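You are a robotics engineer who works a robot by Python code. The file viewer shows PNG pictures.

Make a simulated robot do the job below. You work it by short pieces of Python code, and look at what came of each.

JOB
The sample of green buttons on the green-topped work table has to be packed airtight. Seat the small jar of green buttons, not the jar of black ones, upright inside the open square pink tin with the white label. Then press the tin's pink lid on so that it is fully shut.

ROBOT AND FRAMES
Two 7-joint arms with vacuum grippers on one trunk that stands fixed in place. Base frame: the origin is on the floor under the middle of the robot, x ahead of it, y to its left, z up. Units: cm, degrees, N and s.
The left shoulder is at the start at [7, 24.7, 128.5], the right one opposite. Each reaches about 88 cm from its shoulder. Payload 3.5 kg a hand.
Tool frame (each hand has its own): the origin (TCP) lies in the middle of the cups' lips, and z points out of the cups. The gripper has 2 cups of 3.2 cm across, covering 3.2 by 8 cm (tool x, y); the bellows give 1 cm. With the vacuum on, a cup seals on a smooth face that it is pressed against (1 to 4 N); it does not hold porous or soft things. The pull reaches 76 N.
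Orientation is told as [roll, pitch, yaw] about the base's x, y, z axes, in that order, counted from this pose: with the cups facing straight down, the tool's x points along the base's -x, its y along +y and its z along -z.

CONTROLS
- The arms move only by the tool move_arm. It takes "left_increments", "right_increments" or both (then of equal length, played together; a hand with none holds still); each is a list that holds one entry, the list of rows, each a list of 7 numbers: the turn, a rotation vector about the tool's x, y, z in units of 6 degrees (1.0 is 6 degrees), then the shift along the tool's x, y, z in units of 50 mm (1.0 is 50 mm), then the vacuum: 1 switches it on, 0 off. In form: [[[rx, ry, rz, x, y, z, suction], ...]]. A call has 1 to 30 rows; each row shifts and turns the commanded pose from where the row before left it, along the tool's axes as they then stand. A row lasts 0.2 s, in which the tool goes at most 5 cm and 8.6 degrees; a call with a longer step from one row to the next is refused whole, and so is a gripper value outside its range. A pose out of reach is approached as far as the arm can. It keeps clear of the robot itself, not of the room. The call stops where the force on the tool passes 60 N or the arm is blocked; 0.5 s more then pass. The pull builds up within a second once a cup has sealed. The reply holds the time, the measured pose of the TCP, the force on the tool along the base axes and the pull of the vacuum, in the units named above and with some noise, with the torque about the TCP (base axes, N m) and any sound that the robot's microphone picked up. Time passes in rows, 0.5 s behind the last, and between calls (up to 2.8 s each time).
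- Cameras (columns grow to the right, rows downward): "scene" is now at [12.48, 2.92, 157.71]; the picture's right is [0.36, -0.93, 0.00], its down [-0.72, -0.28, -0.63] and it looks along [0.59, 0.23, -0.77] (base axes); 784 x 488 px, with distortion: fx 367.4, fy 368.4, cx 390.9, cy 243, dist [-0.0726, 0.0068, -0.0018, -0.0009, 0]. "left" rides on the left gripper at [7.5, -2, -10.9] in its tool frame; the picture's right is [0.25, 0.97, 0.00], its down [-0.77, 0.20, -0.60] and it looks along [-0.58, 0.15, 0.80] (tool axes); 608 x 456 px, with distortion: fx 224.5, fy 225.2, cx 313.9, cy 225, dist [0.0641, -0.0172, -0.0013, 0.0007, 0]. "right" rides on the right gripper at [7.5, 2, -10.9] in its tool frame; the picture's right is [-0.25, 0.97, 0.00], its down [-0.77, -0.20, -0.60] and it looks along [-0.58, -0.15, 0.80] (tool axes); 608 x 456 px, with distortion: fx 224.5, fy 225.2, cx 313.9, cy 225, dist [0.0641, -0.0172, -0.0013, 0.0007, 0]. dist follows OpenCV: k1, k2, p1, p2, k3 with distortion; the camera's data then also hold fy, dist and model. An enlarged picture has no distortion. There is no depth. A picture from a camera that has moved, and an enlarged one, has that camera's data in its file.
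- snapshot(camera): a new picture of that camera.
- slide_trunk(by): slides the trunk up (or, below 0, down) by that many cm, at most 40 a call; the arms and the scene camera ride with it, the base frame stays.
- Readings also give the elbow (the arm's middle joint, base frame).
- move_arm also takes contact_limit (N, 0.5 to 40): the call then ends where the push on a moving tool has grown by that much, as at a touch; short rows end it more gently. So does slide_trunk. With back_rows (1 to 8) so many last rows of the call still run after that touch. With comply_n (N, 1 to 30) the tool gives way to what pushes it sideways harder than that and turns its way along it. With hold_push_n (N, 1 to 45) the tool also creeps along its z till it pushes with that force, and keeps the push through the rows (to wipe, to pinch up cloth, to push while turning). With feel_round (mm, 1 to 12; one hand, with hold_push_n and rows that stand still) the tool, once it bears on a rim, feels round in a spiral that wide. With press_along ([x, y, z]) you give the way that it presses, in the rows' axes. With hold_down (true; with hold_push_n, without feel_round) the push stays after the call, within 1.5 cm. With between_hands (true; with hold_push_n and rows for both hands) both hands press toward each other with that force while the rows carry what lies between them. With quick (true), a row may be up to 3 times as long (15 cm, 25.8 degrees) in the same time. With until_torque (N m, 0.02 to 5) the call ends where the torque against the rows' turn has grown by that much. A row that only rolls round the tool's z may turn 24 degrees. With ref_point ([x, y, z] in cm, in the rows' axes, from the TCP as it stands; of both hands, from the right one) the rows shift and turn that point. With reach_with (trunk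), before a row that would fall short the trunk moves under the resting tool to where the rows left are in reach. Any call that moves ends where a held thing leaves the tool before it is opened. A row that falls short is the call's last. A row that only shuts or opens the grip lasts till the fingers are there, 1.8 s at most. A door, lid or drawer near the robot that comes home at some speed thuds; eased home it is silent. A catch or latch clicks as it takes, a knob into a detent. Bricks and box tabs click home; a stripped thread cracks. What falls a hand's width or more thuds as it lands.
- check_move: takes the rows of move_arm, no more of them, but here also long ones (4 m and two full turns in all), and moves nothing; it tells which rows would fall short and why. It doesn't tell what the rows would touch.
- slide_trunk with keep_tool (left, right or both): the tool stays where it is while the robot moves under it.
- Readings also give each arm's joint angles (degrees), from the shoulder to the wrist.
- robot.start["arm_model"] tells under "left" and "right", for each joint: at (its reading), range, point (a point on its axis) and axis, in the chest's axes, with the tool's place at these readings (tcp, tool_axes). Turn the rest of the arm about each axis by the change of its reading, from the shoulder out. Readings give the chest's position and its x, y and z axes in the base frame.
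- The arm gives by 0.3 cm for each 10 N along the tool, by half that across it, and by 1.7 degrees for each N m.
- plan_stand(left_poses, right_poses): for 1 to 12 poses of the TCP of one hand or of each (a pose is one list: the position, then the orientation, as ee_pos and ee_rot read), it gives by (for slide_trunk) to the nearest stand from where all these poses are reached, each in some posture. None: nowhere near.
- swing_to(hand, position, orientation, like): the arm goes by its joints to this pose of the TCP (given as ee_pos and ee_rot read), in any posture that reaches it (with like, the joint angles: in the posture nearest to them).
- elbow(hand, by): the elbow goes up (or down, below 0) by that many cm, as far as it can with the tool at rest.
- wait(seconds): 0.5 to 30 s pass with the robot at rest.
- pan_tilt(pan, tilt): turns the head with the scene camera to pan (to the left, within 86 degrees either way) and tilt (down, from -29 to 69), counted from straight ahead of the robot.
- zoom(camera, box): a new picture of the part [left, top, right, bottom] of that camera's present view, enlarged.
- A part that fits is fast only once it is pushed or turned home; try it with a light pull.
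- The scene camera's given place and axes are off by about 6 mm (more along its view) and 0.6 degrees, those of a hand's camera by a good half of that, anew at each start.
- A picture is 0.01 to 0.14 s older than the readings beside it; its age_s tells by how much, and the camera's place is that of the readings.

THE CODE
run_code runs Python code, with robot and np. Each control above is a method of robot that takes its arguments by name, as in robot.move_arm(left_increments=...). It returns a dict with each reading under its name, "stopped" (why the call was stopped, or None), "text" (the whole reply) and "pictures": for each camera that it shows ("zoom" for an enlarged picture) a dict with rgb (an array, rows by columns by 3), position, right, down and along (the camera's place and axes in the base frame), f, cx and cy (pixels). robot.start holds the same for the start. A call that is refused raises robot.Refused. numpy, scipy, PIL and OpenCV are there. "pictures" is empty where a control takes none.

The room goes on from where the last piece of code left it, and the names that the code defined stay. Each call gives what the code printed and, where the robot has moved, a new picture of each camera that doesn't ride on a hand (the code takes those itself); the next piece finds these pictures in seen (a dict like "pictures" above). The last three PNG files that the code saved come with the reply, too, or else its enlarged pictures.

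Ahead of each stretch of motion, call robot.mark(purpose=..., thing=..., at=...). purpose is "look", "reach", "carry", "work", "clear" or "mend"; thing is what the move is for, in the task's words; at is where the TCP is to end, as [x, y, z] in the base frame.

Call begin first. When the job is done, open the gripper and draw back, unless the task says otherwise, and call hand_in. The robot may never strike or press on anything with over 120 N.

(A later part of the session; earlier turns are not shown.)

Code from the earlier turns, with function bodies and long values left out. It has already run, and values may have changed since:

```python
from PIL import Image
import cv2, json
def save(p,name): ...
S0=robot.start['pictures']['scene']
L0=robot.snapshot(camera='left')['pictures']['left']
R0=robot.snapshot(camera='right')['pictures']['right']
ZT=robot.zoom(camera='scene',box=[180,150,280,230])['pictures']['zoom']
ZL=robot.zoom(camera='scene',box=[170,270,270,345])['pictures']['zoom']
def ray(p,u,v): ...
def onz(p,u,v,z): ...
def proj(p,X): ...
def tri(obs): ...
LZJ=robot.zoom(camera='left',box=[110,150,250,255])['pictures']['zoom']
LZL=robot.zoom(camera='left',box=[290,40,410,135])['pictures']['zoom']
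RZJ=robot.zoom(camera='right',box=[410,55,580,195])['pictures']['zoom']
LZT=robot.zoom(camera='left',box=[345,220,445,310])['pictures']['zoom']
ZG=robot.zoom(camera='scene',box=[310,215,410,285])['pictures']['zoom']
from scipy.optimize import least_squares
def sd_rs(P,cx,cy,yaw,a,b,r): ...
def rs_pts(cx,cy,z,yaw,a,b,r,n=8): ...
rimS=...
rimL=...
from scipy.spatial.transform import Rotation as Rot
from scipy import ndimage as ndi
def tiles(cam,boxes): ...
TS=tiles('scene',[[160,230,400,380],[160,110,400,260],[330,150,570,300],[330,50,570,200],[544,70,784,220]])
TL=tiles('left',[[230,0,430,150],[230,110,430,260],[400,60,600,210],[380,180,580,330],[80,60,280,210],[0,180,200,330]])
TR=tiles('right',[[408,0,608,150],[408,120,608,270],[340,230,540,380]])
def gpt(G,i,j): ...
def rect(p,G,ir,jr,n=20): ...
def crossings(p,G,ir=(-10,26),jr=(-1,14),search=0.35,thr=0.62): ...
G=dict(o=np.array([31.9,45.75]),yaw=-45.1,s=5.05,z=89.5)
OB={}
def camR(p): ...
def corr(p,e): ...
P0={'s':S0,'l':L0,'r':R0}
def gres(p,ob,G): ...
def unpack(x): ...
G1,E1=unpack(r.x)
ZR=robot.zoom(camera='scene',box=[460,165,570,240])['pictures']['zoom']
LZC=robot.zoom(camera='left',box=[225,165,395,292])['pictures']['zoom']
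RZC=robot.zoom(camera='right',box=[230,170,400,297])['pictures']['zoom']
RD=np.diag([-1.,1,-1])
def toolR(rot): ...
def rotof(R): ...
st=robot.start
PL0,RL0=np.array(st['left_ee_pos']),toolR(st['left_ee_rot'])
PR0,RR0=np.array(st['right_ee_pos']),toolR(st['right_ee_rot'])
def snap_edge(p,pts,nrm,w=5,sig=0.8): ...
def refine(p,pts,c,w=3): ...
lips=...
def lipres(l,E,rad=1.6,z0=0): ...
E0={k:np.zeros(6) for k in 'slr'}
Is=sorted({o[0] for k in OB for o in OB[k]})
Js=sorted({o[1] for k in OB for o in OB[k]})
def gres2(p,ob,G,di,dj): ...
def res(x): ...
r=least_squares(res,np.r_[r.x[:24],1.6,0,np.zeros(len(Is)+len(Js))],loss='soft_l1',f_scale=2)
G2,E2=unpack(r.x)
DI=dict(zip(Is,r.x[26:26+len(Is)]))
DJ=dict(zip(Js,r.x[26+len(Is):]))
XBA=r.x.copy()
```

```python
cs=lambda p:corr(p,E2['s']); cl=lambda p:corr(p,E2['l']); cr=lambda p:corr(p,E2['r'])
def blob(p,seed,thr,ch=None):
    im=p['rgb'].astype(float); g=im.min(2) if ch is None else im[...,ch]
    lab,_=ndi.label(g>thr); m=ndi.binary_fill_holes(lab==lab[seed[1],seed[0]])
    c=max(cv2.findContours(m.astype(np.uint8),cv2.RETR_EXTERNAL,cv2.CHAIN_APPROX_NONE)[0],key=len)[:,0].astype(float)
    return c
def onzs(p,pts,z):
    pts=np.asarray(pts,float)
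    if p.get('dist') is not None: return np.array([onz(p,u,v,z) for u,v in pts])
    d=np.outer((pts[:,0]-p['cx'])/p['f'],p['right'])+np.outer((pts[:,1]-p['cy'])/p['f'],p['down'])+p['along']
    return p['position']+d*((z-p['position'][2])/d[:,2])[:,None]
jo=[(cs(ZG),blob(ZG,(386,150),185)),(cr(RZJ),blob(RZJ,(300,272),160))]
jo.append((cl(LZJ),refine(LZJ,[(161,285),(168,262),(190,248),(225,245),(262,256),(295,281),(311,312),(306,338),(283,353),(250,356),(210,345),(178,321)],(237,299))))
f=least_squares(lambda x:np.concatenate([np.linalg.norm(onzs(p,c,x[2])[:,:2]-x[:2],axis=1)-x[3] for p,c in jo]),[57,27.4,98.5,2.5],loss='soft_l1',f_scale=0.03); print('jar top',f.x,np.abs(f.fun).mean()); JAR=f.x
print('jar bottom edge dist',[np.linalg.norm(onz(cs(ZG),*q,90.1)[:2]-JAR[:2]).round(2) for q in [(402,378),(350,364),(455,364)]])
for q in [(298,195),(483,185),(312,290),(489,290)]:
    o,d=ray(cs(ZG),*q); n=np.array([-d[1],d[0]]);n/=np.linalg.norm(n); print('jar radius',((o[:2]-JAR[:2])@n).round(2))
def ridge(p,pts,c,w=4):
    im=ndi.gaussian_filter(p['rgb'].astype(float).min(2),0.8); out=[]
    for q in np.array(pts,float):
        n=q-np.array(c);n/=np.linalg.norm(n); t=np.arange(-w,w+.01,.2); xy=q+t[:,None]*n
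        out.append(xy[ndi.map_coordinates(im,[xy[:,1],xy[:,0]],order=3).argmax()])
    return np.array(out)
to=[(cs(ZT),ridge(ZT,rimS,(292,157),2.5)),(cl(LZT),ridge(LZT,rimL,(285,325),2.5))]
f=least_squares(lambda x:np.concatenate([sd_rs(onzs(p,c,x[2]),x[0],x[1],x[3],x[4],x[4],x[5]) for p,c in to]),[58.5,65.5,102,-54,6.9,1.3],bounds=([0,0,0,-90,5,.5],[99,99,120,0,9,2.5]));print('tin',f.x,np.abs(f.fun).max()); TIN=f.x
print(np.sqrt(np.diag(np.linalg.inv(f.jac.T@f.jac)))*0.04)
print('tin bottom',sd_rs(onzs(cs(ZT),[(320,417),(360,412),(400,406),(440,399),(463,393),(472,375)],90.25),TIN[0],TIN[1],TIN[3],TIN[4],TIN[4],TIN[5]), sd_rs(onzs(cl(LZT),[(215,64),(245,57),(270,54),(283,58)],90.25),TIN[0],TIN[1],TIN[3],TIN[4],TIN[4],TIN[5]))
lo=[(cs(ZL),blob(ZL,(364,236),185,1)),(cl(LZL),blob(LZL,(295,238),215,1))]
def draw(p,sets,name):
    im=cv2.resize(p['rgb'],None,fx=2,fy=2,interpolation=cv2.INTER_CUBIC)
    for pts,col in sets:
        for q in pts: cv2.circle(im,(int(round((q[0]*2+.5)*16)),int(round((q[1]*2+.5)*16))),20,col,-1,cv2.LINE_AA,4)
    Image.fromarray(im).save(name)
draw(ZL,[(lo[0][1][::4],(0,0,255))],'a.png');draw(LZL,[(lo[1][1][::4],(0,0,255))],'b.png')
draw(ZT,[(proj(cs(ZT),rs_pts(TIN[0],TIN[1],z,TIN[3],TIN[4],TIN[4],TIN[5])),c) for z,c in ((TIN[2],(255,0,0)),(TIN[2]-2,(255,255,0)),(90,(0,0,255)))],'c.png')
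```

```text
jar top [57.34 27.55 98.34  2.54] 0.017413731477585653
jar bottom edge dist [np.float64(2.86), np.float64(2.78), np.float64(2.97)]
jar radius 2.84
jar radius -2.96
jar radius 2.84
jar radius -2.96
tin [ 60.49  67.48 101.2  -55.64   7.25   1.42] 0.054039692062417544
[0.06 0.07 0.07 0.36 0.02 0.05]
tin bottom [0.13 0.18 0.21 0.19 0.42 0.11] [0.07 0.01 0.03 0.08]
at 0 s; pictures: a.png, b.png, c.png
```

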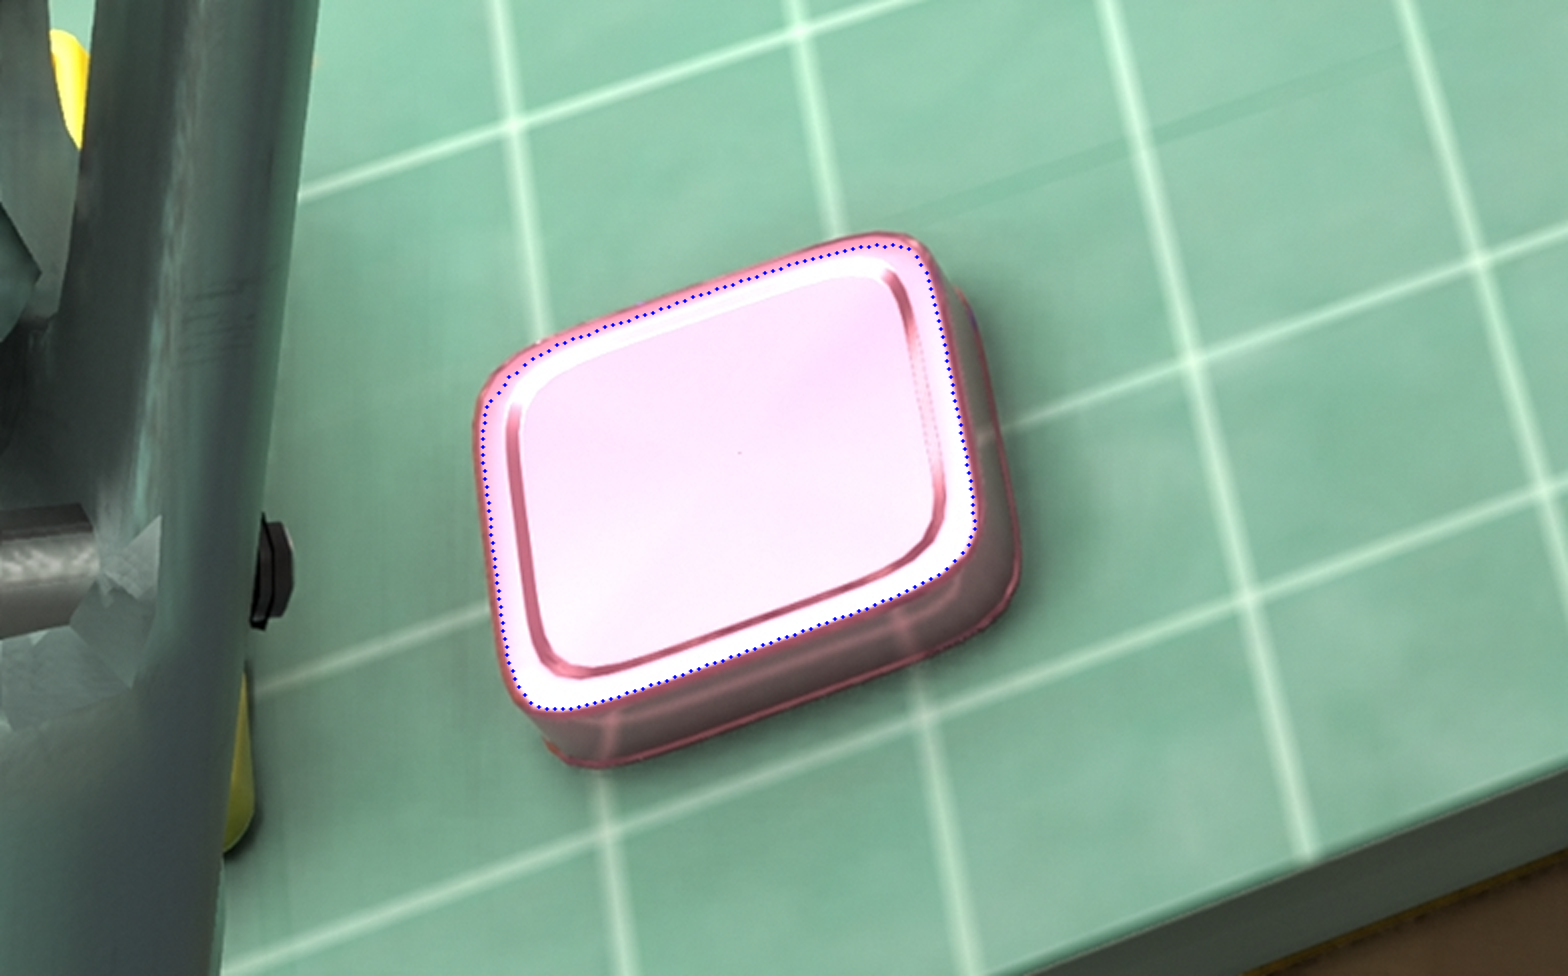

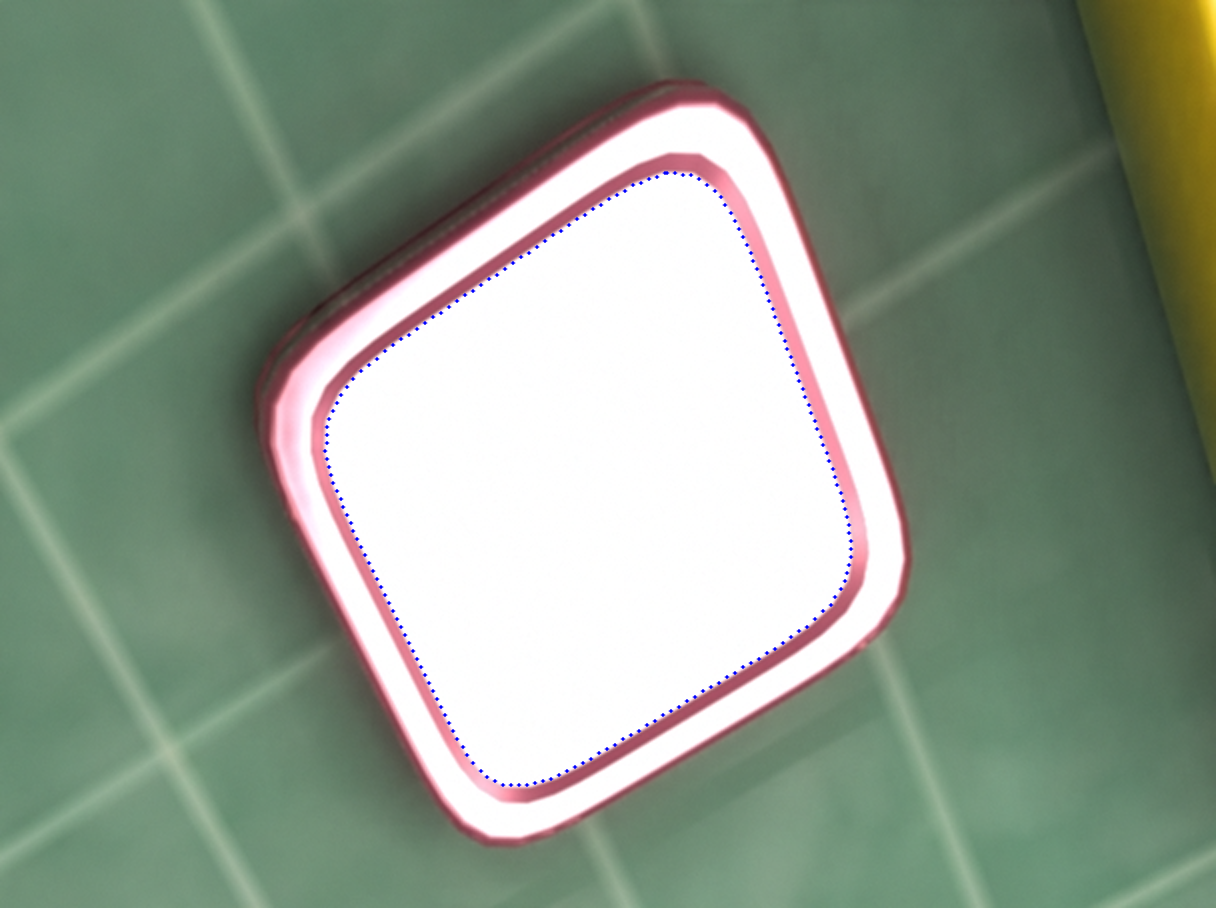

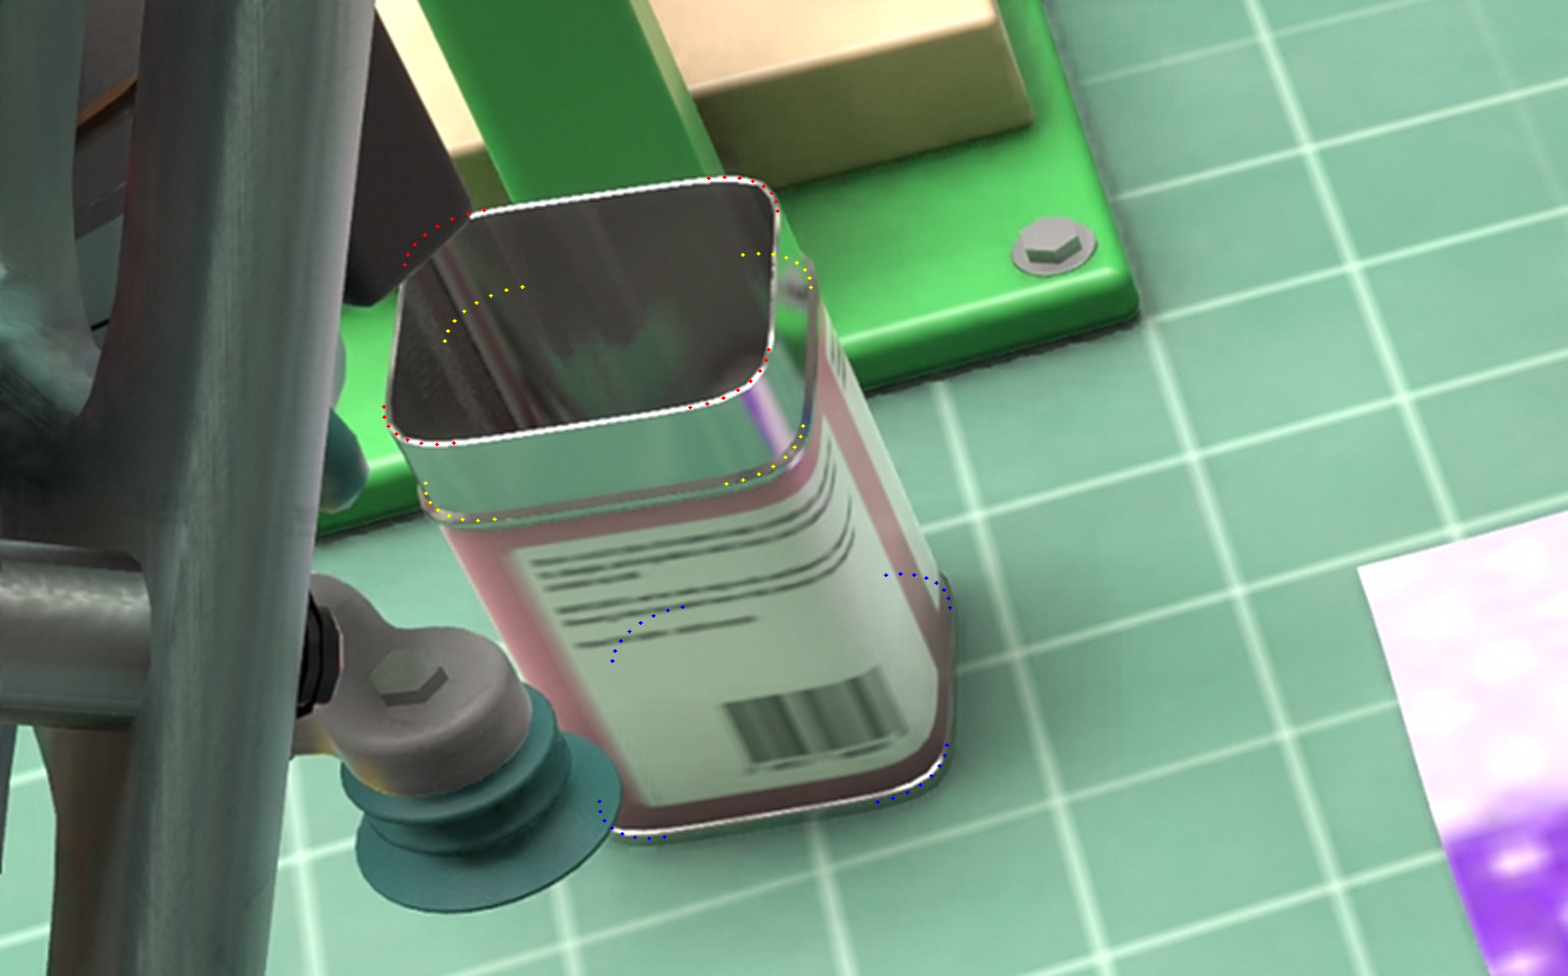

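```python
def blob2(p,thr,ch=1):
    m=p['rgb'][...,ch]>thr; m=ndi.binary_fill_holes(ndi.binary_closing(m,iterations=1)); lab,n=ndi.label(m)
    k=np.argmax(ndi.sum(m,lab,range(1,n+1)))+1
    return max(cv2.findContours((lab==k).astype(np.uint8),cv2.RETR_EXTERNAL,cv2.CHAIN_APPROX_NONE)[0],key=len)[:,0].astype(float)
lo2=[lo[0],(cl(LZL),blob2(LZL,185))]
f=least_squares(lambda x:np.concatenate([sd_rs(onzs(p,c,x[2]),x[0],x[1],x[3],x[4],x[4],x[5]) for p,c in lo2]),[33.8,50.5,92,-45,7.2,1.3]);print('lid top',f.x,np.abs(f.fun).mean()); LID=f.x
P=onzs(lo[1][0],lo[1][1],LID[2]-.1); f=least_squares(lambda x:sd_rs(P,*x),[33.8,50.5,-45,6,6,1.0]);print('panel',f.x)
print('dot',onz(cs(ZL),369.5,226,LID[2]-.1))
print('lid bottom',sd_rs(onzs(cs(ZL),[(300,383),(350,369),(400,352),(450,335),(490,316),(510,283),(503,235)],90.0),LID[0],LID[1],LID[3],LID[4],LID[4],LID[5]))
for a,b in (((266,185),(456,272)),((536,251),(130,335))):
    X,e=tri([(cs(ZR),*a),(cr(RZC),*b)]); print('bolt tool',RR0.T@(X-PR0),e)
def circ(y,z,r,P,R,n=40):
    t=np.linspace(0,2*np.pi,n); return P+np.stack([r*np.cos(t),y+r*np.sin(t),np.full(n,z)],1)@R.T
draw(ZR,[(proj(cs(ZR),circ(y,z,1.15,PR0,RR0)),c) for y in(2.4,-2.4) for z,c in ((-2.0,(255,0,0)),(-3.0,(255,255,0)))],'a.png')
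ZP=robot.zoom(camera='scene',box=[150,70,310,200])['pictures']['zoom']; save(ZP,'zp.png')
LZP=robot.zoom(camera='left',box=[330,240,560,430])['pictures']['zoom']; save(LZP,'lzp.png')
```

```text
lid top [ 34.05  50.98  91.45 -45.07   7.29   1.41] 0.03327003947378464
panel [ 34.07  50.95 -45.07   6.19   6.16   1.19]
dot [34.38 51.02 91.35]
lid bottom [0.28 0.28 0.32 0.36 0.38 0.31 0.26]
bolt tool [ 0.39  2.38 -3.03] [0.02, 0.02]
bolt tool [ 0.02 -2.39 -2.7 ] [0.01, 0.01]
at 0 s; pictures: a.png, zp.png, lzp.png
```

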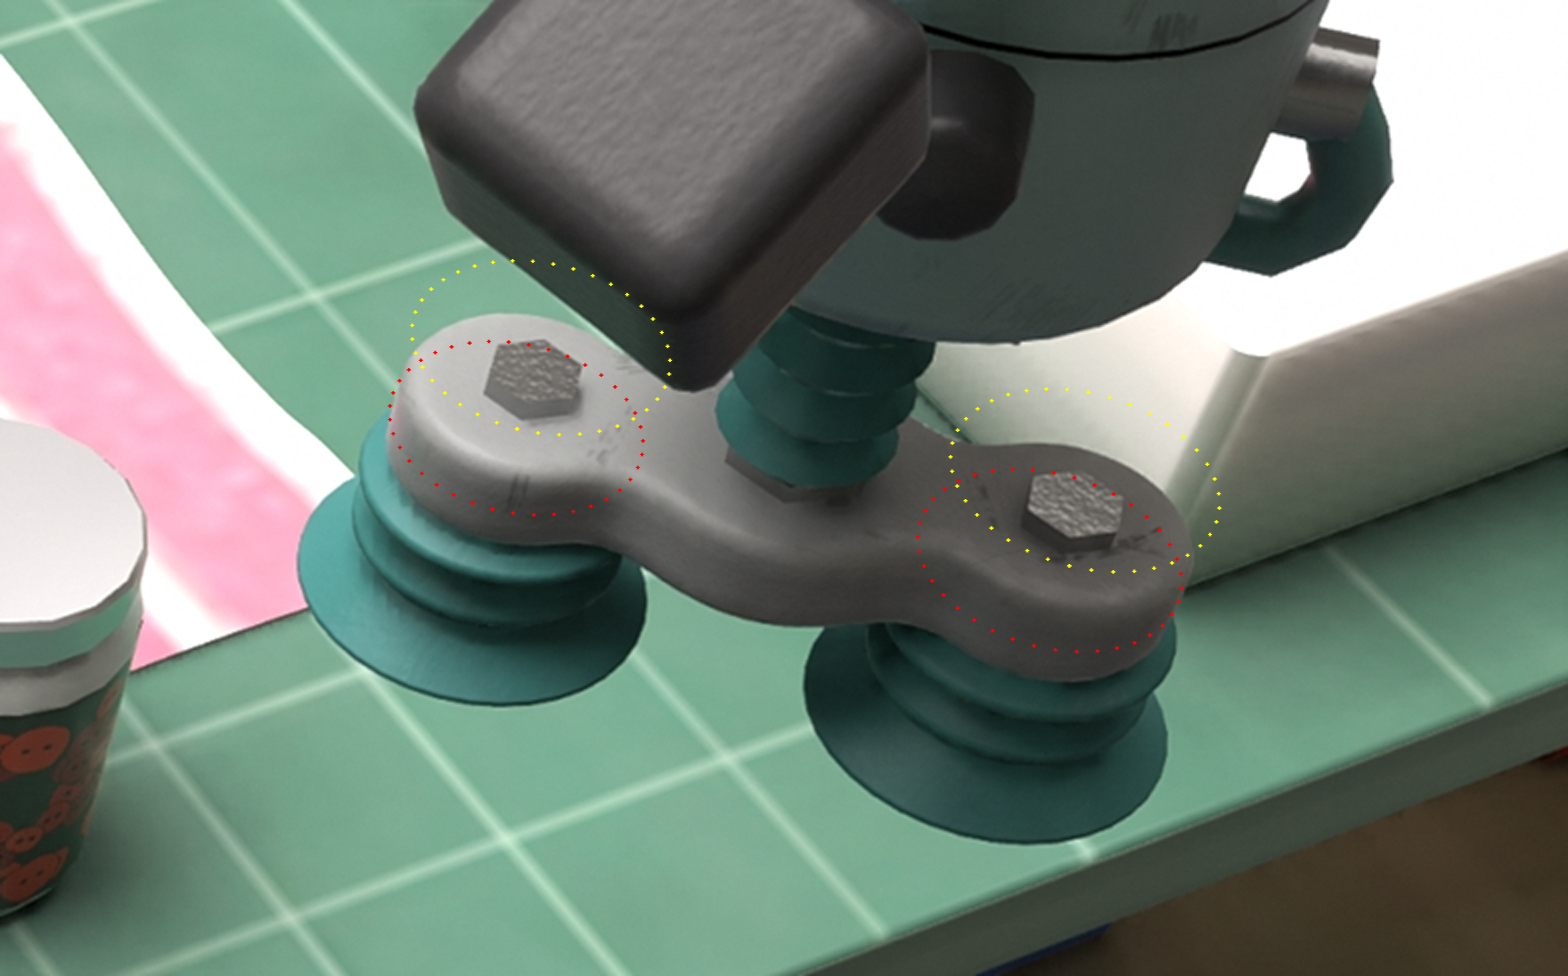

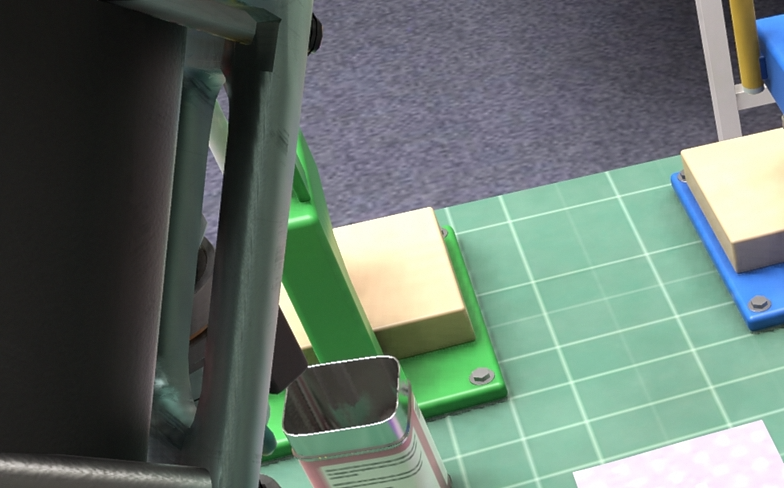

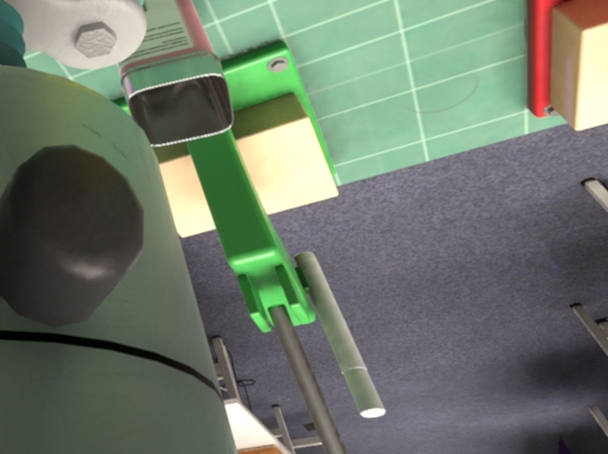

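```python
from scipy.spatial.transform import Slerp
from math import comb
last=robot.start
def pose(r=None):
    r=r or last; return np.array(r['left_ee_pos'],float),toolR(r['left_ee_rot'])
def rows_from(P,R,poses,suc):
    rows=[]
    for k,(p,Rn) in enumerate(poses):
        rv=Rot.from_matrix(R.T@Rn).as_rotvec(degrees=True)/6; d=R.T@(np.array(p)-P)/5
        rows.append([float(v) for v in np.r_[rv,d]]+[float(suc[k] if hasattr(suc,'__len__') else suc)]); P,R=np.array(p),Rn
    return rows
def bez(ctrl,R0,R1,n,rspan=(0,1)):
    ctrl=np.array(ctrl,float); m=len(ctrl)-1; t=np.linspace(0,1,600)
    C=sum(comb(m,i)*((1-t)**(m-i)*t**i)[:,None]*ctrl[i] for i in range(m+1))
    s=np.r_[0,np.cumsum(np.linalg.norm(np.diff(C,axis=0),axis=1))]; s/=s[-1]
    u=np.arange(1,n+1)/n; u=u*u*(3-2*u)
    sl=Slerp([0,1],Rot.from_matrix([R0,R1]))
    return [(np.array([np.interp(a,s,C[:,k]) for k in range(3)]),sl(float(np.clip((a-rspan[0])/(rspan[1]-rspan[0]),0,1))).as_matrix()) for a in u]
def show(r):
    print({k:r[k] for k in ('stopped','clock','left_ee_pos','left_ee_rot','left_contact_force','left_wrist_torque','left_pull','left_joint angles','left_elbow','chest position')})
def go(rows,**kw):
    global last
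    last=robot.move_arm(left_increments=[rows],**kw); print('\n'.join(l for l in last['text'].split('\n') if not l.startswith(('right_','chest axes','head','trunk')))); return last
GJ=np.array([JAR[0],JAR[1]+3.05,JAR[2]])
P,R=pose(); Rg=toolR([0,0,0])
path=bez([P,GJ+[-3,2.5,14],GJ+[0,0,9],GJ+[0,0,1.2]],R,Rg,14)
rows1=rows_from(P,R,path,0)
print(np.array([p for p,_ in path]))
print(robot.check_move(left_increments=[rows1])['text'])
print(robot.plan_stand(left_poses=[list(map(float,GJ))+[0,0,0],[58.6,70.2,113,0,0,34.4],[58.6,70.2,99.6,0,0,34.4],[34.05,50.97,91.4,0,0,0],[60.5,67.5,101,0,0,-10.6]])['text'])
```

```text
[[ 38.57  46.32 117.04]
 [ 39.59  45.47 116.73]
 [ 41.14  44.16 116.23]
 [ 43.12  42.51 115.54]
 [ 45.4   40.59 114.65]
 [ 47.86  38.53 113.54]
 [ 50.37  36.43 112.16]
 [ 52.75  34.44 110.46]
 [ 54.79  32.73 108.36]
 [ 56.24  31.51 105.91]
 [ 57.    30.88 103.44]
 [ 57.28  30.65 101.38]
 [ 57.34  30.6  100.03]
 [ 57.34  30.6   99.54]]
every row is in reach
by: None
at 0 s; pictures: scene
```

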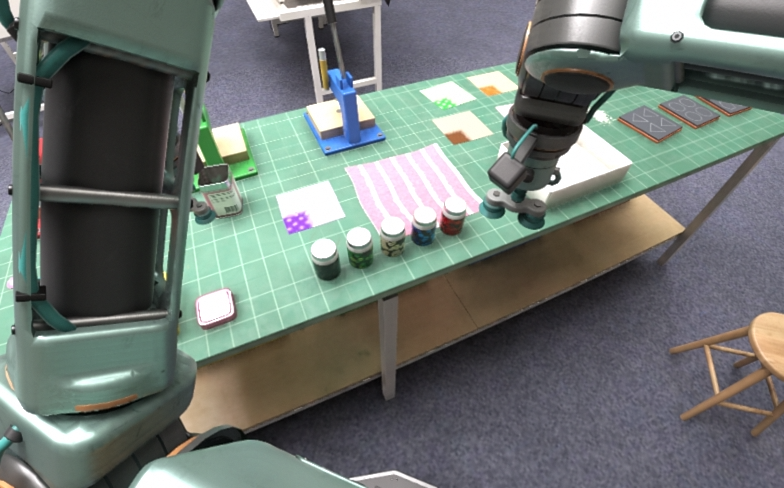

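```python
tests=[list(map(float,GJ))+[0,0,0],[58.6,70.2,113,0,0,34.4],[58.6,70.2,99.6,0,0,34.4],[62.3,64.8,99.6,0,0,34.4],[62.3,64.8,112,0,0,34.4],[57.8,65.6,99.6,0,0,-55.6],[57.8,65.6,112,0,0,-55.6],[57.8,65.6,99.6,0,0,124.4],[34.05,50.97,91.4,0,0,0],[60.5,67.5,101,0,0,-10.6],[60.5,67.5,101,0,0,79.4]]
P,R=pose()
for t in tests:
    print(t,robot.plan_stand(left_poses=[t])['text'],'|',robot.check_move(left_increments=[rows_from(P,R,[(t[:3],toolR(t[3:]))],0)])['text'])
```

```text
[57.340644960373545, 30.59649006479547, 98.3401937036051, 0, 0, 0] by: 0.0 | every row is in reach
[58.6, 70.2, 113, 0, 0, 34.4] by: None | every row is in reach
[58.6, 70.2, 99.6, 0, 0, 34.4] by: None | every row is in reach
[62.3, 64.8, 99.6, 0, 0, 34.4] by: None | every row is in reach
[62.3, 64.8, 112, 0, 0, 34.4] by: None | every row is in reach
[57.8, 65.6, 99.6, 0, 0, -55.6] by: -10.0 | every row is in reach
[57.8, 65.6, 112, 0, 0, -55.6] by: 0.0 | every row is in reach
[57.8, 65.6, 99.6, 0, 0, 124.4] by: -10.0 | every row is in reach
[34.05, 50.97, 91.4, 0, 0, 0] by: 0.0 | every row is in reach
[60.5, 67.5, 101, 0, 0, -10.6] by: None | every row is in reach
[60.5, 67.5, 101, 0, 0, 79.4] by: None | every row is in reach
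at 0 s; pictures: scene
```

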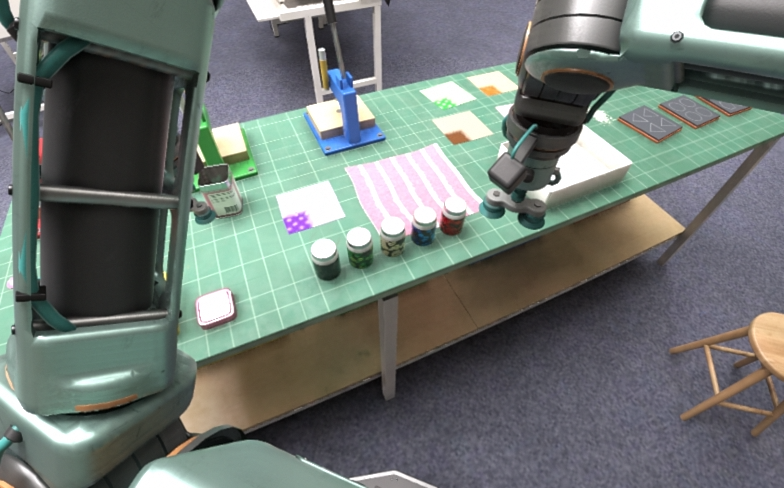

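```python
AM=robot.start['arm_model']['left']
def fk(q,chest=np.array([0.05,0.02,128.49]),AM=AM):
    Rr=np.eye(3);t=np.zeros(3);pts=[]
    for i in range(7):
        a=np.array(AM['axis'][i]);p=np.array(AM['point'][i]);a=a/np.linalg.norm(a)
        pts.append(Rr@p+t+chest)
        Q=Rot.from_rotvec(a*np.radians(q[i]-AM['at'][i])).as_matrix()
        t=t+Rr@(p-Q@p);Rr=Rr@Q
    return Rr@np.array(AM['tcp'])+t+chest,Rr@np.array(AM['tool_axes']).T,np.array(pts)
for e in (2,5,10,15,20,25,30,40,50):
    q=list(AM['at']);q[3]=e; pts=fk(q)[2]; print(e,np.linalg.norm(pts[5]-pts[1]).round(2))
P,R=pose(); dirn=np.array([53.5,42.8,0]);dirn/=np.linalg.norm(dirn)
for z in (101,112):
  for ex in (0,0.5,1,1.5,2,3,4):
    t=np.array([60.5,67.5,z])+dirn*ex
    print(z,ex,np.linalg.norm(t+[0,0,19]-[7.03,24.68,128.5]).round(2),robot.check_move(left_increments=[rows_from(P,R,[(t,toolR([0,0,-10.6]))],0)])['text'])
```

```text
2 67.37
5 67.48
10 67.56
15 67.51
20 67.34
25 67.04
30 66.61
40 65.38
50 63.66
101 0 69.03 every row is in reach
101 0.5 69.52 every row is in reach
101 1 70.02 left hand would fall short: row 1 (row 1: the arm is stretched; short by 0.7 cm and 0.0 degrees; the last pose is in reach with the trunk moved by -5.0 cm; with reach_with the robot looks for a place from which the rows are in reach)
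101 1.5 70.52 left hand would fall short: row 1 (row 1: the arm is stretched; short by 1.2 cm and 0.0 degrees; no clear posture reaches the last pose from here; it does with the tool turned by [29.0, -5.0, 0.0] degrees about the base axes; with reach_with the robot looks for a place from which the rows are in reach)
101 2 71.01 left hand would fall short: row 1 (row 1: the arm is stretched; short by 1.8 cm and 0.0 degrees; no clear posture reaches the last pose from here; it does with the tool turned by [29.0, -5.0, 0.0] degrees about the base axes; with reach_with the robot looks for a place from which the rows are in reach)
101 3 72.01 left hand would fall short: row 1 (row 1: the arm is stretched; short by 2.8 cm and 1.0 degrees; no clear posture reaches the last pose from here; it does with the tool turned by [17.0, -25.0, 0.0] degrees about the base axes; with reach_with the robot looks for a place from which the rows are in reach)
101 4 73.0 left hand would fall short: row 1 (row 1: the arm is stretched; short by 3.8 cm and 1.0 degrees; no clear posture reaches the last pose from here; it does with the tool turned by [17.0, -25.0, 0.0] degrees about the base axes; with reach_with the robot looks for a place from which the rows are in reach)
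112 0 68.55 every row is in reach
112 0.5 69.05 every row is in reach
112 1 69.55 every row is in reach
112 1.5 70.05 left hand would fall short: row 1 (row 1: the arm is stretched; short by 0.6 cm and 0.0 degrees; no clear posture reaches the last pose from here; it does with the tool turned by [29.0, -5.0, 0.0] degrees about the base axes; with reach_with the robot looks for a place from which the rows are in reach)
112 2 70.55 left hand would fall short: row 1 (row 1: the arm is stretched; short by 1.1 cm and 0.0 degrees; no clear posture reaches the last pose from here; it does with the tool turned by [29.0, -5.0, 0.0] degrees about the base axes; with reach_with the robot looks for a place from which the rows are in reach)
112 3 71.55 left hand would fall short: row 1 (row 1: the arm is stretched; short by 2.0 cm and 1.0 degrees; no clear posture reaches the last pose from here; it does with the tool turned by [17.0, -25.0, 0.0] degrees about the base axes; with reach_with the robot looks for a place from which the rows are in reach)
112 4 72.55 left hand would fall short: row 1 (row 1: the arm is stretched; short by 3.2 cm and 1.0 degrees; no clear posture reaches the last pose from here; it does with the tool turned by [17.0, -25.0, 0.0] degrees about the base axes; with reach_with the robot looks for a place from which the rows are in reach)
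at 0 s; pictures: scene
```

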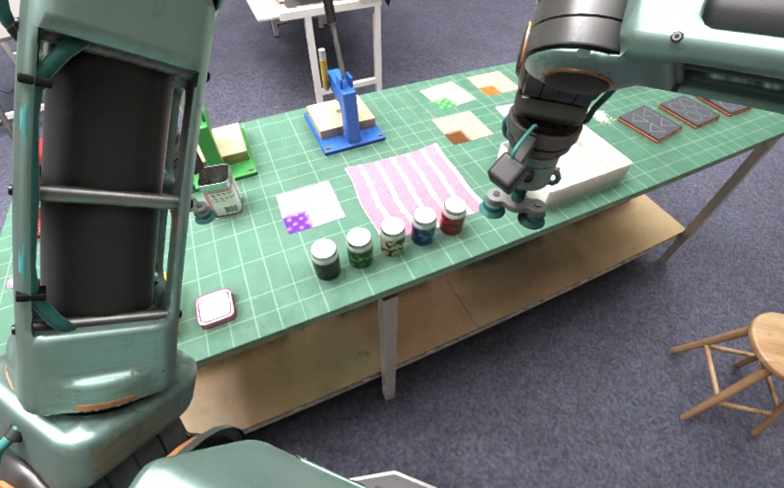

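```python
YAW=-55.6; Rg=toolR([0,0,YAW]); ey=Rg[:,1]
GJ=np.array(JAR[:3])-3.05*ey
P,R=pose()
path=bez([P,GJ+[-3,3,15],GJ+[0,0,9],GJ+[0,0,1.2]],R,Rg,15,(0,0.92))
rows1=rows_from(P,R,path,0)
print(np.abs(np.array(rows1)).max(0))
c=robot.check_move(left_increments=[rows1])['text']; print(c)
if 'every row' in c:
    robot.mark(purpose='reach',thing='small jar of green buttons',at=[float(v) for v in GJ])
    go(rows1)
    print('target',GJ)
    L1=robot.snapshot(camera='left')['pictures']['left']; save(L1,'l1.png')
    LZ1=robot.zoom(camera='left',box=[260,130,440,265])['pictures']['zoom']
    P,R=pose()
    draw(LZ1,[(proj(cl(LZ1),circ(0,0,JAR[3],np.array(JAR[:3]),np.eye(3))),(255,0,0)),(proj(cl(LZ1),circ(2.4,0,1.64,P,R)),(255,255,0))],'a.png')
```

```text
[0.   0.   1.   0.58 0.38 0.49 0.  ]
every row is in reach
clock: 3.4
left_ee_pos: [54.86, 25.76, 99.68]
left_ee_rot: [-0.1, 0.1, -55.5]
left_contact_force: [0.0, -0.1, -0.3]
left_wrist_torque: [0.01, -0.01, 0.01]
left_pull: 0.0
left_joint angles: [124.5, -11.3, -17.1, 100.2, -22.5, -24.5, -46.5]
left_elbow: [37.64, 18.6, 145.91]
left joints allow a turn about the tool's z of: [90.0, -250.0]
chest position: [0.05, 0.04, 128.5]
target [54.82 25.82 98.34]
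at 3 s; pictures: scene, l1.png, a.png
```

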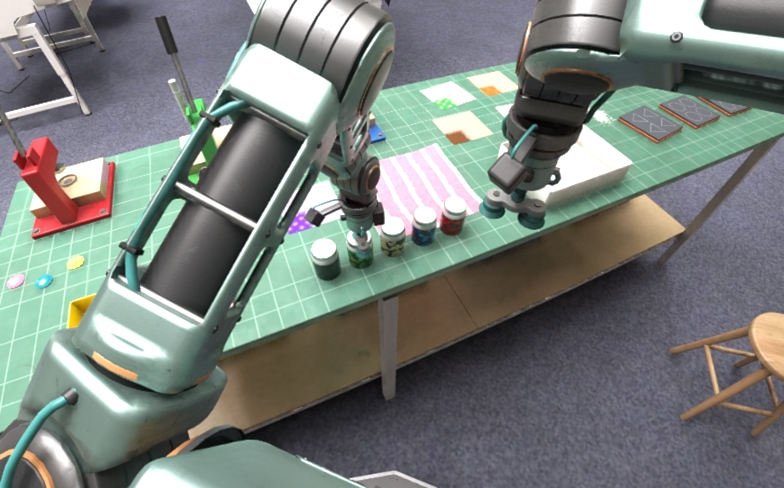

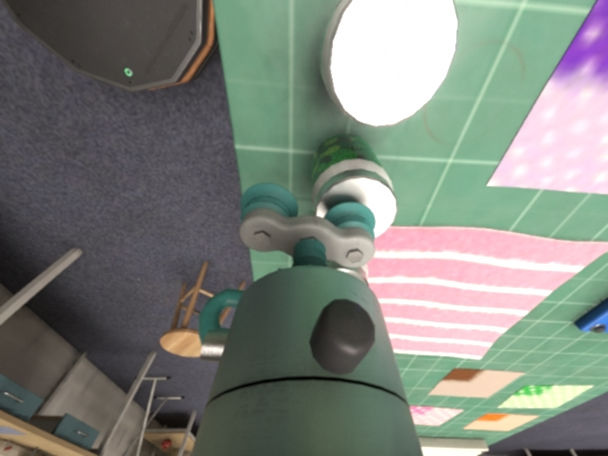

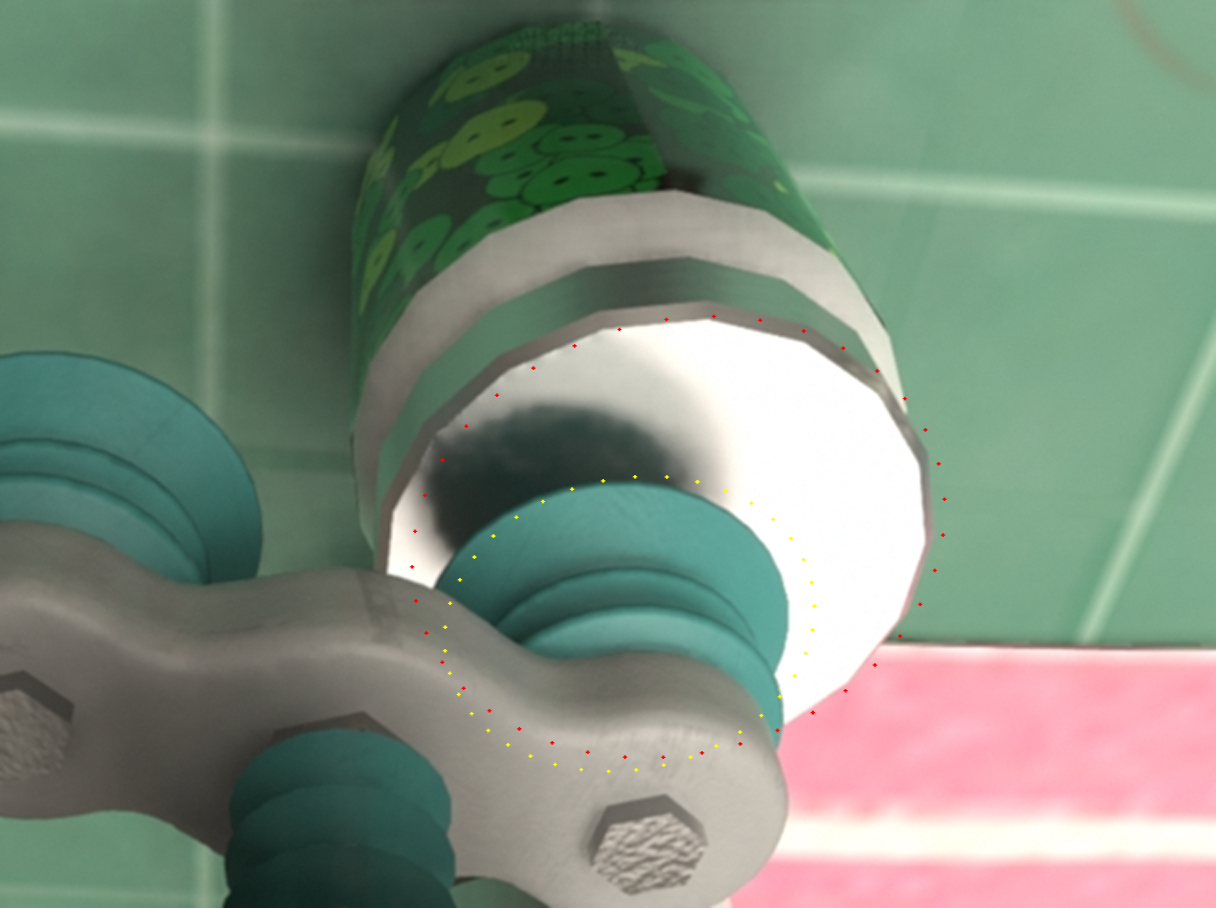

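```python
P,R=pose()
for p in [L1,LZ1]+[robot.snapshot(camera='left')['pictures']['left'] for _ in range(4)]:
    print(p['position'],R.T@(p['position']-P),(R.T@p['along']*100),(R.T@p['right']*100))
for p in (L0,LZC,LZT): print(p['position'],RL0.T@(p['position']-PL0),RL0.T@p['along']*100)
for p in (R0,RZC): print(p['position'],RR0.T@(p['position']-PR0),RR0.T@p['along']*100)
s=robot.snapshot(camera='left'); print(s.keys()); print(s['text'])
print({k:v for k,v in seen['scene'].items() if k!='rgb'})
```

```text
[ 48.89  30.73 110.57] [  7.5   -2.12 -10.87] [-58.54  15.18  79.64] [25.25 96.76  0.13]
[ 48.89  30.73 110.57] [  7.5   -2.12 -10.87] [-58.54  15.18  79.64] [25.25 96.76  0.13]
[ 48.89  30.73 110.57] [  7.5   -2.12 -10.87] [-58.54  15.18  79.64] [25.25 96.76  0.13]
[ 48.89  30.73 110.57] [  7.5   -2.12 -10.87] [-58.54  15.18  79.64] [25.25 96.76  0.13]
[ 48.89  30.73 110.57] [  7.5   -2.12 -10.87] [-58.54  15.18  79.64] [25.25 96.76  0.13]
[ 48.89  30.73 110.57] [  7.5   -2.12 -10.87] [-58.54  15.18  79.64] [25.25 96.76  0.13]
[ 30.59  44.67 128.03] [  7.62  -1.94 -10.88] [-58.55  15.26  79.62]
[ 30.59  44.67 128.03] [  7.62  -1.94 -10.88] [-58.55  15.26  79.62]
[ 30.59  44.67 128.03] [  7.62  -1.94 -10.88] [-58.55  15.26  79.62]
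[ 38.22   2.09 137.46] [  7.71   1.86 -10.9 ] [-58.45 -15.26  79.7 ]
[ 38.22   2.09 137.46] [  7.71   1.86 -10.9 ] [-58.45 -15.26  79.7 ]
dict_keys(['stopped', 'text', 'taken', 'pictures'])
taken
{'position': array([ 12.48,   2.94, 157.72]), 'right': array([ 0.36, -0.93,  0.  ]), 'down': array([-0.72, -0.28, -0.63]), 'along': array([ 0.59,  0.23, -0.77]), 'f': 367.4, 'cx': 390.9, 'cy': 243.0, 'fy': 368.4, 'dist': array([-0.07,  0.01, -0.  , -0.  ,  0.  ]), 'model': 'radial', 'age_s': 0.037}
at 3 s; pictures: none, as the robot has not moved
```

```python
def mount(sgn):
    al=np.array([-0.5853,0.1523*sgn,0.7964]);al/=np.linalg.norm(al); ri=np.array([0.2519*sgn,0.9677,0]);ri-=al*(ri@al);ri/=np.linalg.norm(ri)
    return np.stack([ri,np.cross(al,ri),al],1),np.array([7.53,-1.96*sgn,-10.88])
def tcp_of(p,sgn=1):
    M,t=mount(sgn); R=camR(p)@M.T; return np.array(p['position'])-R@t,R
PL0,RL0=tcp_of(L0);PR0,RR0=tcp_of(R0,-1); print(PL0,rotof(RL0),PR0,rotof(RR0)); print(tcp_of(L1)[0],rotof(tcp_of(L1)[1]))
lips=[(k,p,*((PL0,RL0) if (k=='l' or p is ZT) else (PR0,RR0)),y,pts) for k,p,_,_,y,pts in lips]
TL1=tiles('left',[[200,0,420,165],[200,100,420,265],[388,0,608,165],[388,100,608,265],[388,260,608,425]])
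VIEWS=[(k,P0[k],OB[k]) for k in 'slr']+[('l',L1,sum([crossings(p,G2,thr=0.75,search=0.2) for p in TL1],[]))]
print(len(VIEWS[-1][2]))
def BA():
    global G2,E2,DI,DJ
    Is=sorted({o[0] for v in VIEWS for o in v[2]}); Js=sorted({o[1] for v in VIEWS for o in v[2]})
    def res(x):
        G,E=unpack(x); out=[]
        di=dict(zip(Is,x[26:26+len(Is)])); dj=dict(zip(Js,x[26+len(Is):]))
        for k,p,ob in VIEWS: out.append(gres2(corr(p,E[k]),ob,G,di,dj).ravel()/0.0004)
        for k in 'slr': out.append(E[k]/(np.array([.35,.35,.7,.35,.35,.35])*(1 if k=='s' else .55)))
        for l in lips: out.append(lipres(l,E,x[24],x[25])[0]/(0.1 if l[0]=='s' else 0.03))
        out.append([(x[24]-1.63)/0.03,x[25]/0.05]); out.append(x[26:]/0.02)
        return np.concatenate(out)
    r=least_squares(res,np.r_[XBA[:26],np.zeros(len(Is)+len(Js))],loss='soft_l1',f_scale=2)
    G2,E2=unpack(r.x); print(G2,E2,r.x[24:26]); DI=dict(zip(Is,r.x[26:26+len(Is)])); DJ=dict(zip(Js,r.x[26+len(Is):]))
    for k,p,ob in VIEWS:
        e=np.linalg.norm(gres2(corr(p,E2[k]),ob,G2,DI,DJ),axis=1); print(k,len(e),(np.median(e)*1000).round(2),(e.max()*1000).round(2))
    for l in lips:
        o=lipres(l,E2)[1]; f=least_squares(lambda x:np.linalg.norm(o-x[:2],axis=1)-x[2],[0,l[4],1.6]); print(l[0],f.x)
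BA()
jo=[(cs(ZG),jo[0][1]),(cr(RZJ),jo[1][1]),(cl(LZJ),jo[2][1])]
f=least_squares(lambda x:np.concatenate([np.linalg.norm(onzs(p,c,x[2])[:,:2]-x[:2],axis=1)-x[3] for p,c in jo]),JAR,loss='soft_l1',f_scale=0.03); JAR=f.x; print('jar',JAR)
to=[(cs(ZT),to[0][1]),(cl(LZT),to[1][1])]
f=least_squares(lambda x:np.concatenate([sd_rs(onzs(p,c,x[2]),x[0],x[1],x[3],x[4],x[4],x[5]) for p,c in to]),TIN);TIN=f.x;print('tin',TIN)
lo2=[(cs(ZL),lo2[0][1]),(cl(LZL),lo2[1][1])]
f=least_squares(lambda x:np.concatenate([sd_rs(onzs(p,c,x[2]),x[0],x[1],x[3],x[4],x[4],x[5]) for p,c in lo2]),LID);LID=f.x;print('lid',LID)
P,R=tcp_of(L1); print('jar in tool',R.T@(JAR[:3]-P))
draw(LZ1,[(proj(cl(LZ1),circ(0,0,JAR[3],np.array(JAR[:3]),np.eye(3))),(255,0,0)),(proj(cl(LZ1),circ(2.4,0,1.64,P,R)),(255,255,0))],'a.png')
```

```text
[ 38.13  46.64 117.16] [ 0.05 -0.04  0.  ] [ 45.74   0.13 126.57] [ 0.09  0.03 -0.14]
[54.74 25.63 99.67] [ -0.17   0.09 -55.46]
13
{'o': array([31.82, 46.05]), 'yaw': np.float64(-45.220310708657195), 's': np.float64(5.0111525588499015), 's2': np.float64(4.9991107884407855), 'z': np.float64(89.91544287475465)} {'s': array([-0.44, -0.16, -1.27, -0.07,  0.54,  0.53]), 'l': array([ 0.19,  0.09, -0.04,  0.11,  0.2 ,  0.39]), 'r': array([ 0.19, -0.37, -0.25, -0.28, -0.22, -0.11])} [1.66 0.  ]
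s 63 0.12 0.49
l 41 0.14 0.51
r 38 0.11 1.58
l 13 0.27 0.45
s [0.02 2.39 1.65]
s [ 0.02 -2.43  1.65]
s [ 0.03 -2.41  1.64]
l [ 0.03 -2.41  1.65]
l [0.01 2.41 1.65]
r [0.   2.41 1.65]
r [ 0.   -2.41  1.66]
jar [57.22 27.47 98.31  2.55]
tin [ 60.51  67.48 101.18 -55.81   7.27   1.42]
lid [ 33.95  51.01  91.43 -45.26   7.31   1.42]
jar in tool [0.1  3.09 1.35]
at 3 s; pictures: a.png
```

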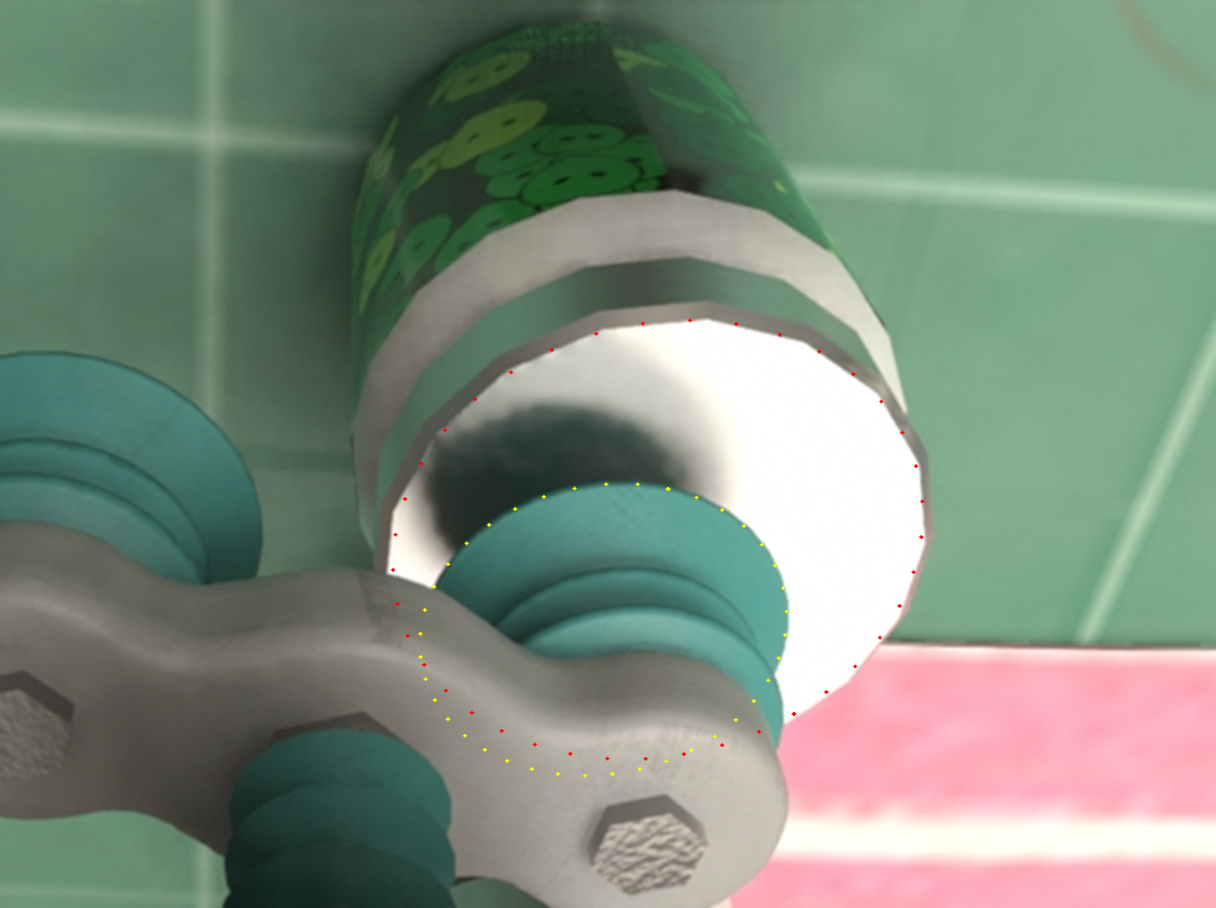

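```python
robot.mark(purpose='reach',thing='small jar of green buttons',at=[54.7,25.7,98.1])
rows=[[0,0,0,0.05/5,0.01/5,0.45/5,0]]*2+[[0,0,0,0,0,0.3/5,1]]+[[0,0,0,0,0,0.2/5,1]]*4
go(rows,contact_limit=3.5)
LZ2=robot.zoom(camera='left',box=[230,120,430,270])['pictures']['zoom']; save(LZ2,'a.png'); print(tcp_of(LZ2)[0],rotof(tcp_of(LZ2)[1]))
```

```text
clock: 4.8
left_ee_pos: [54.71, 25.86, 98.65]
left_ee_rot: [1.3, 0.1, -55.4]
left_contact_force: [0.0, -0.8, -0.2]
left_wrist_torque: [0.5, -0.76, 0.01]
left_pull: 37.5
left_joint angles: [123.5, -12.1, -17.1, 101.1, -21.6, -21.6, -46.6]
left_elbow: [37.84, 18.02, 145.32]
left joints allow a turn about the tool's z of: [90.0, -250.0]
chest position: [0.06, 0.02, 128.5]
stopped in row 4 (left hand): the force on the tool changed by as much as was asked; the commanded pose now lies on the row's line, as far along as the tool got
[54.78 25.84 98.69] [  1.38   0.17 -55.47]
at 5 s; pictures: scene, a.png
```

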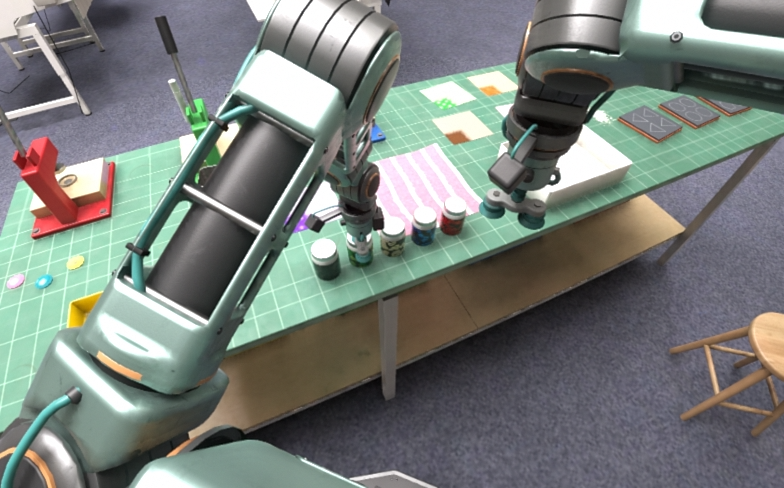

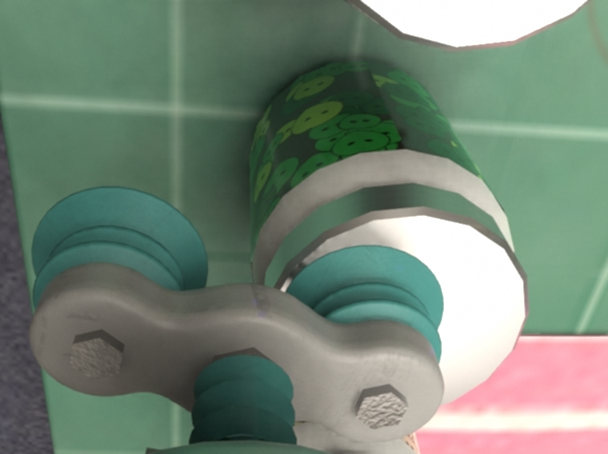

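```python
def fitcyl(p,top_pts,body_pts,bot_pts,P,R):
    pass
ZG2=robot.zoom(camera='scene',box=[310,215,410,285])['pictures']['zoom']
P,R=tcp_of(LZ2)
I3=np.eye(3)
sets=lambda p:[(proj(p,circ(0,0,JAR[3],np.array(JAR[:3]),I3)),(255,0,0)),(proj(p,circ(0,-8.25,2.88,np.array(JAR[:3]),I3)),(255,0,255)),(proj(p,circ(2.4,0,1.65,P,R)),(255,255,0)),(proj(p,circ(-2.4,0,1.65,P,R)),(255,255,0))]
draw(LZ2,sets(cl(LZ2)),'a.png'); draw(ZG2,sets(cs(ZG2)),'b.png'); draw(ZG,sets(cs(ZG))[:2],'c.png')
```

```text
at 5 s; pictures: a.png, b.png, c.png
```

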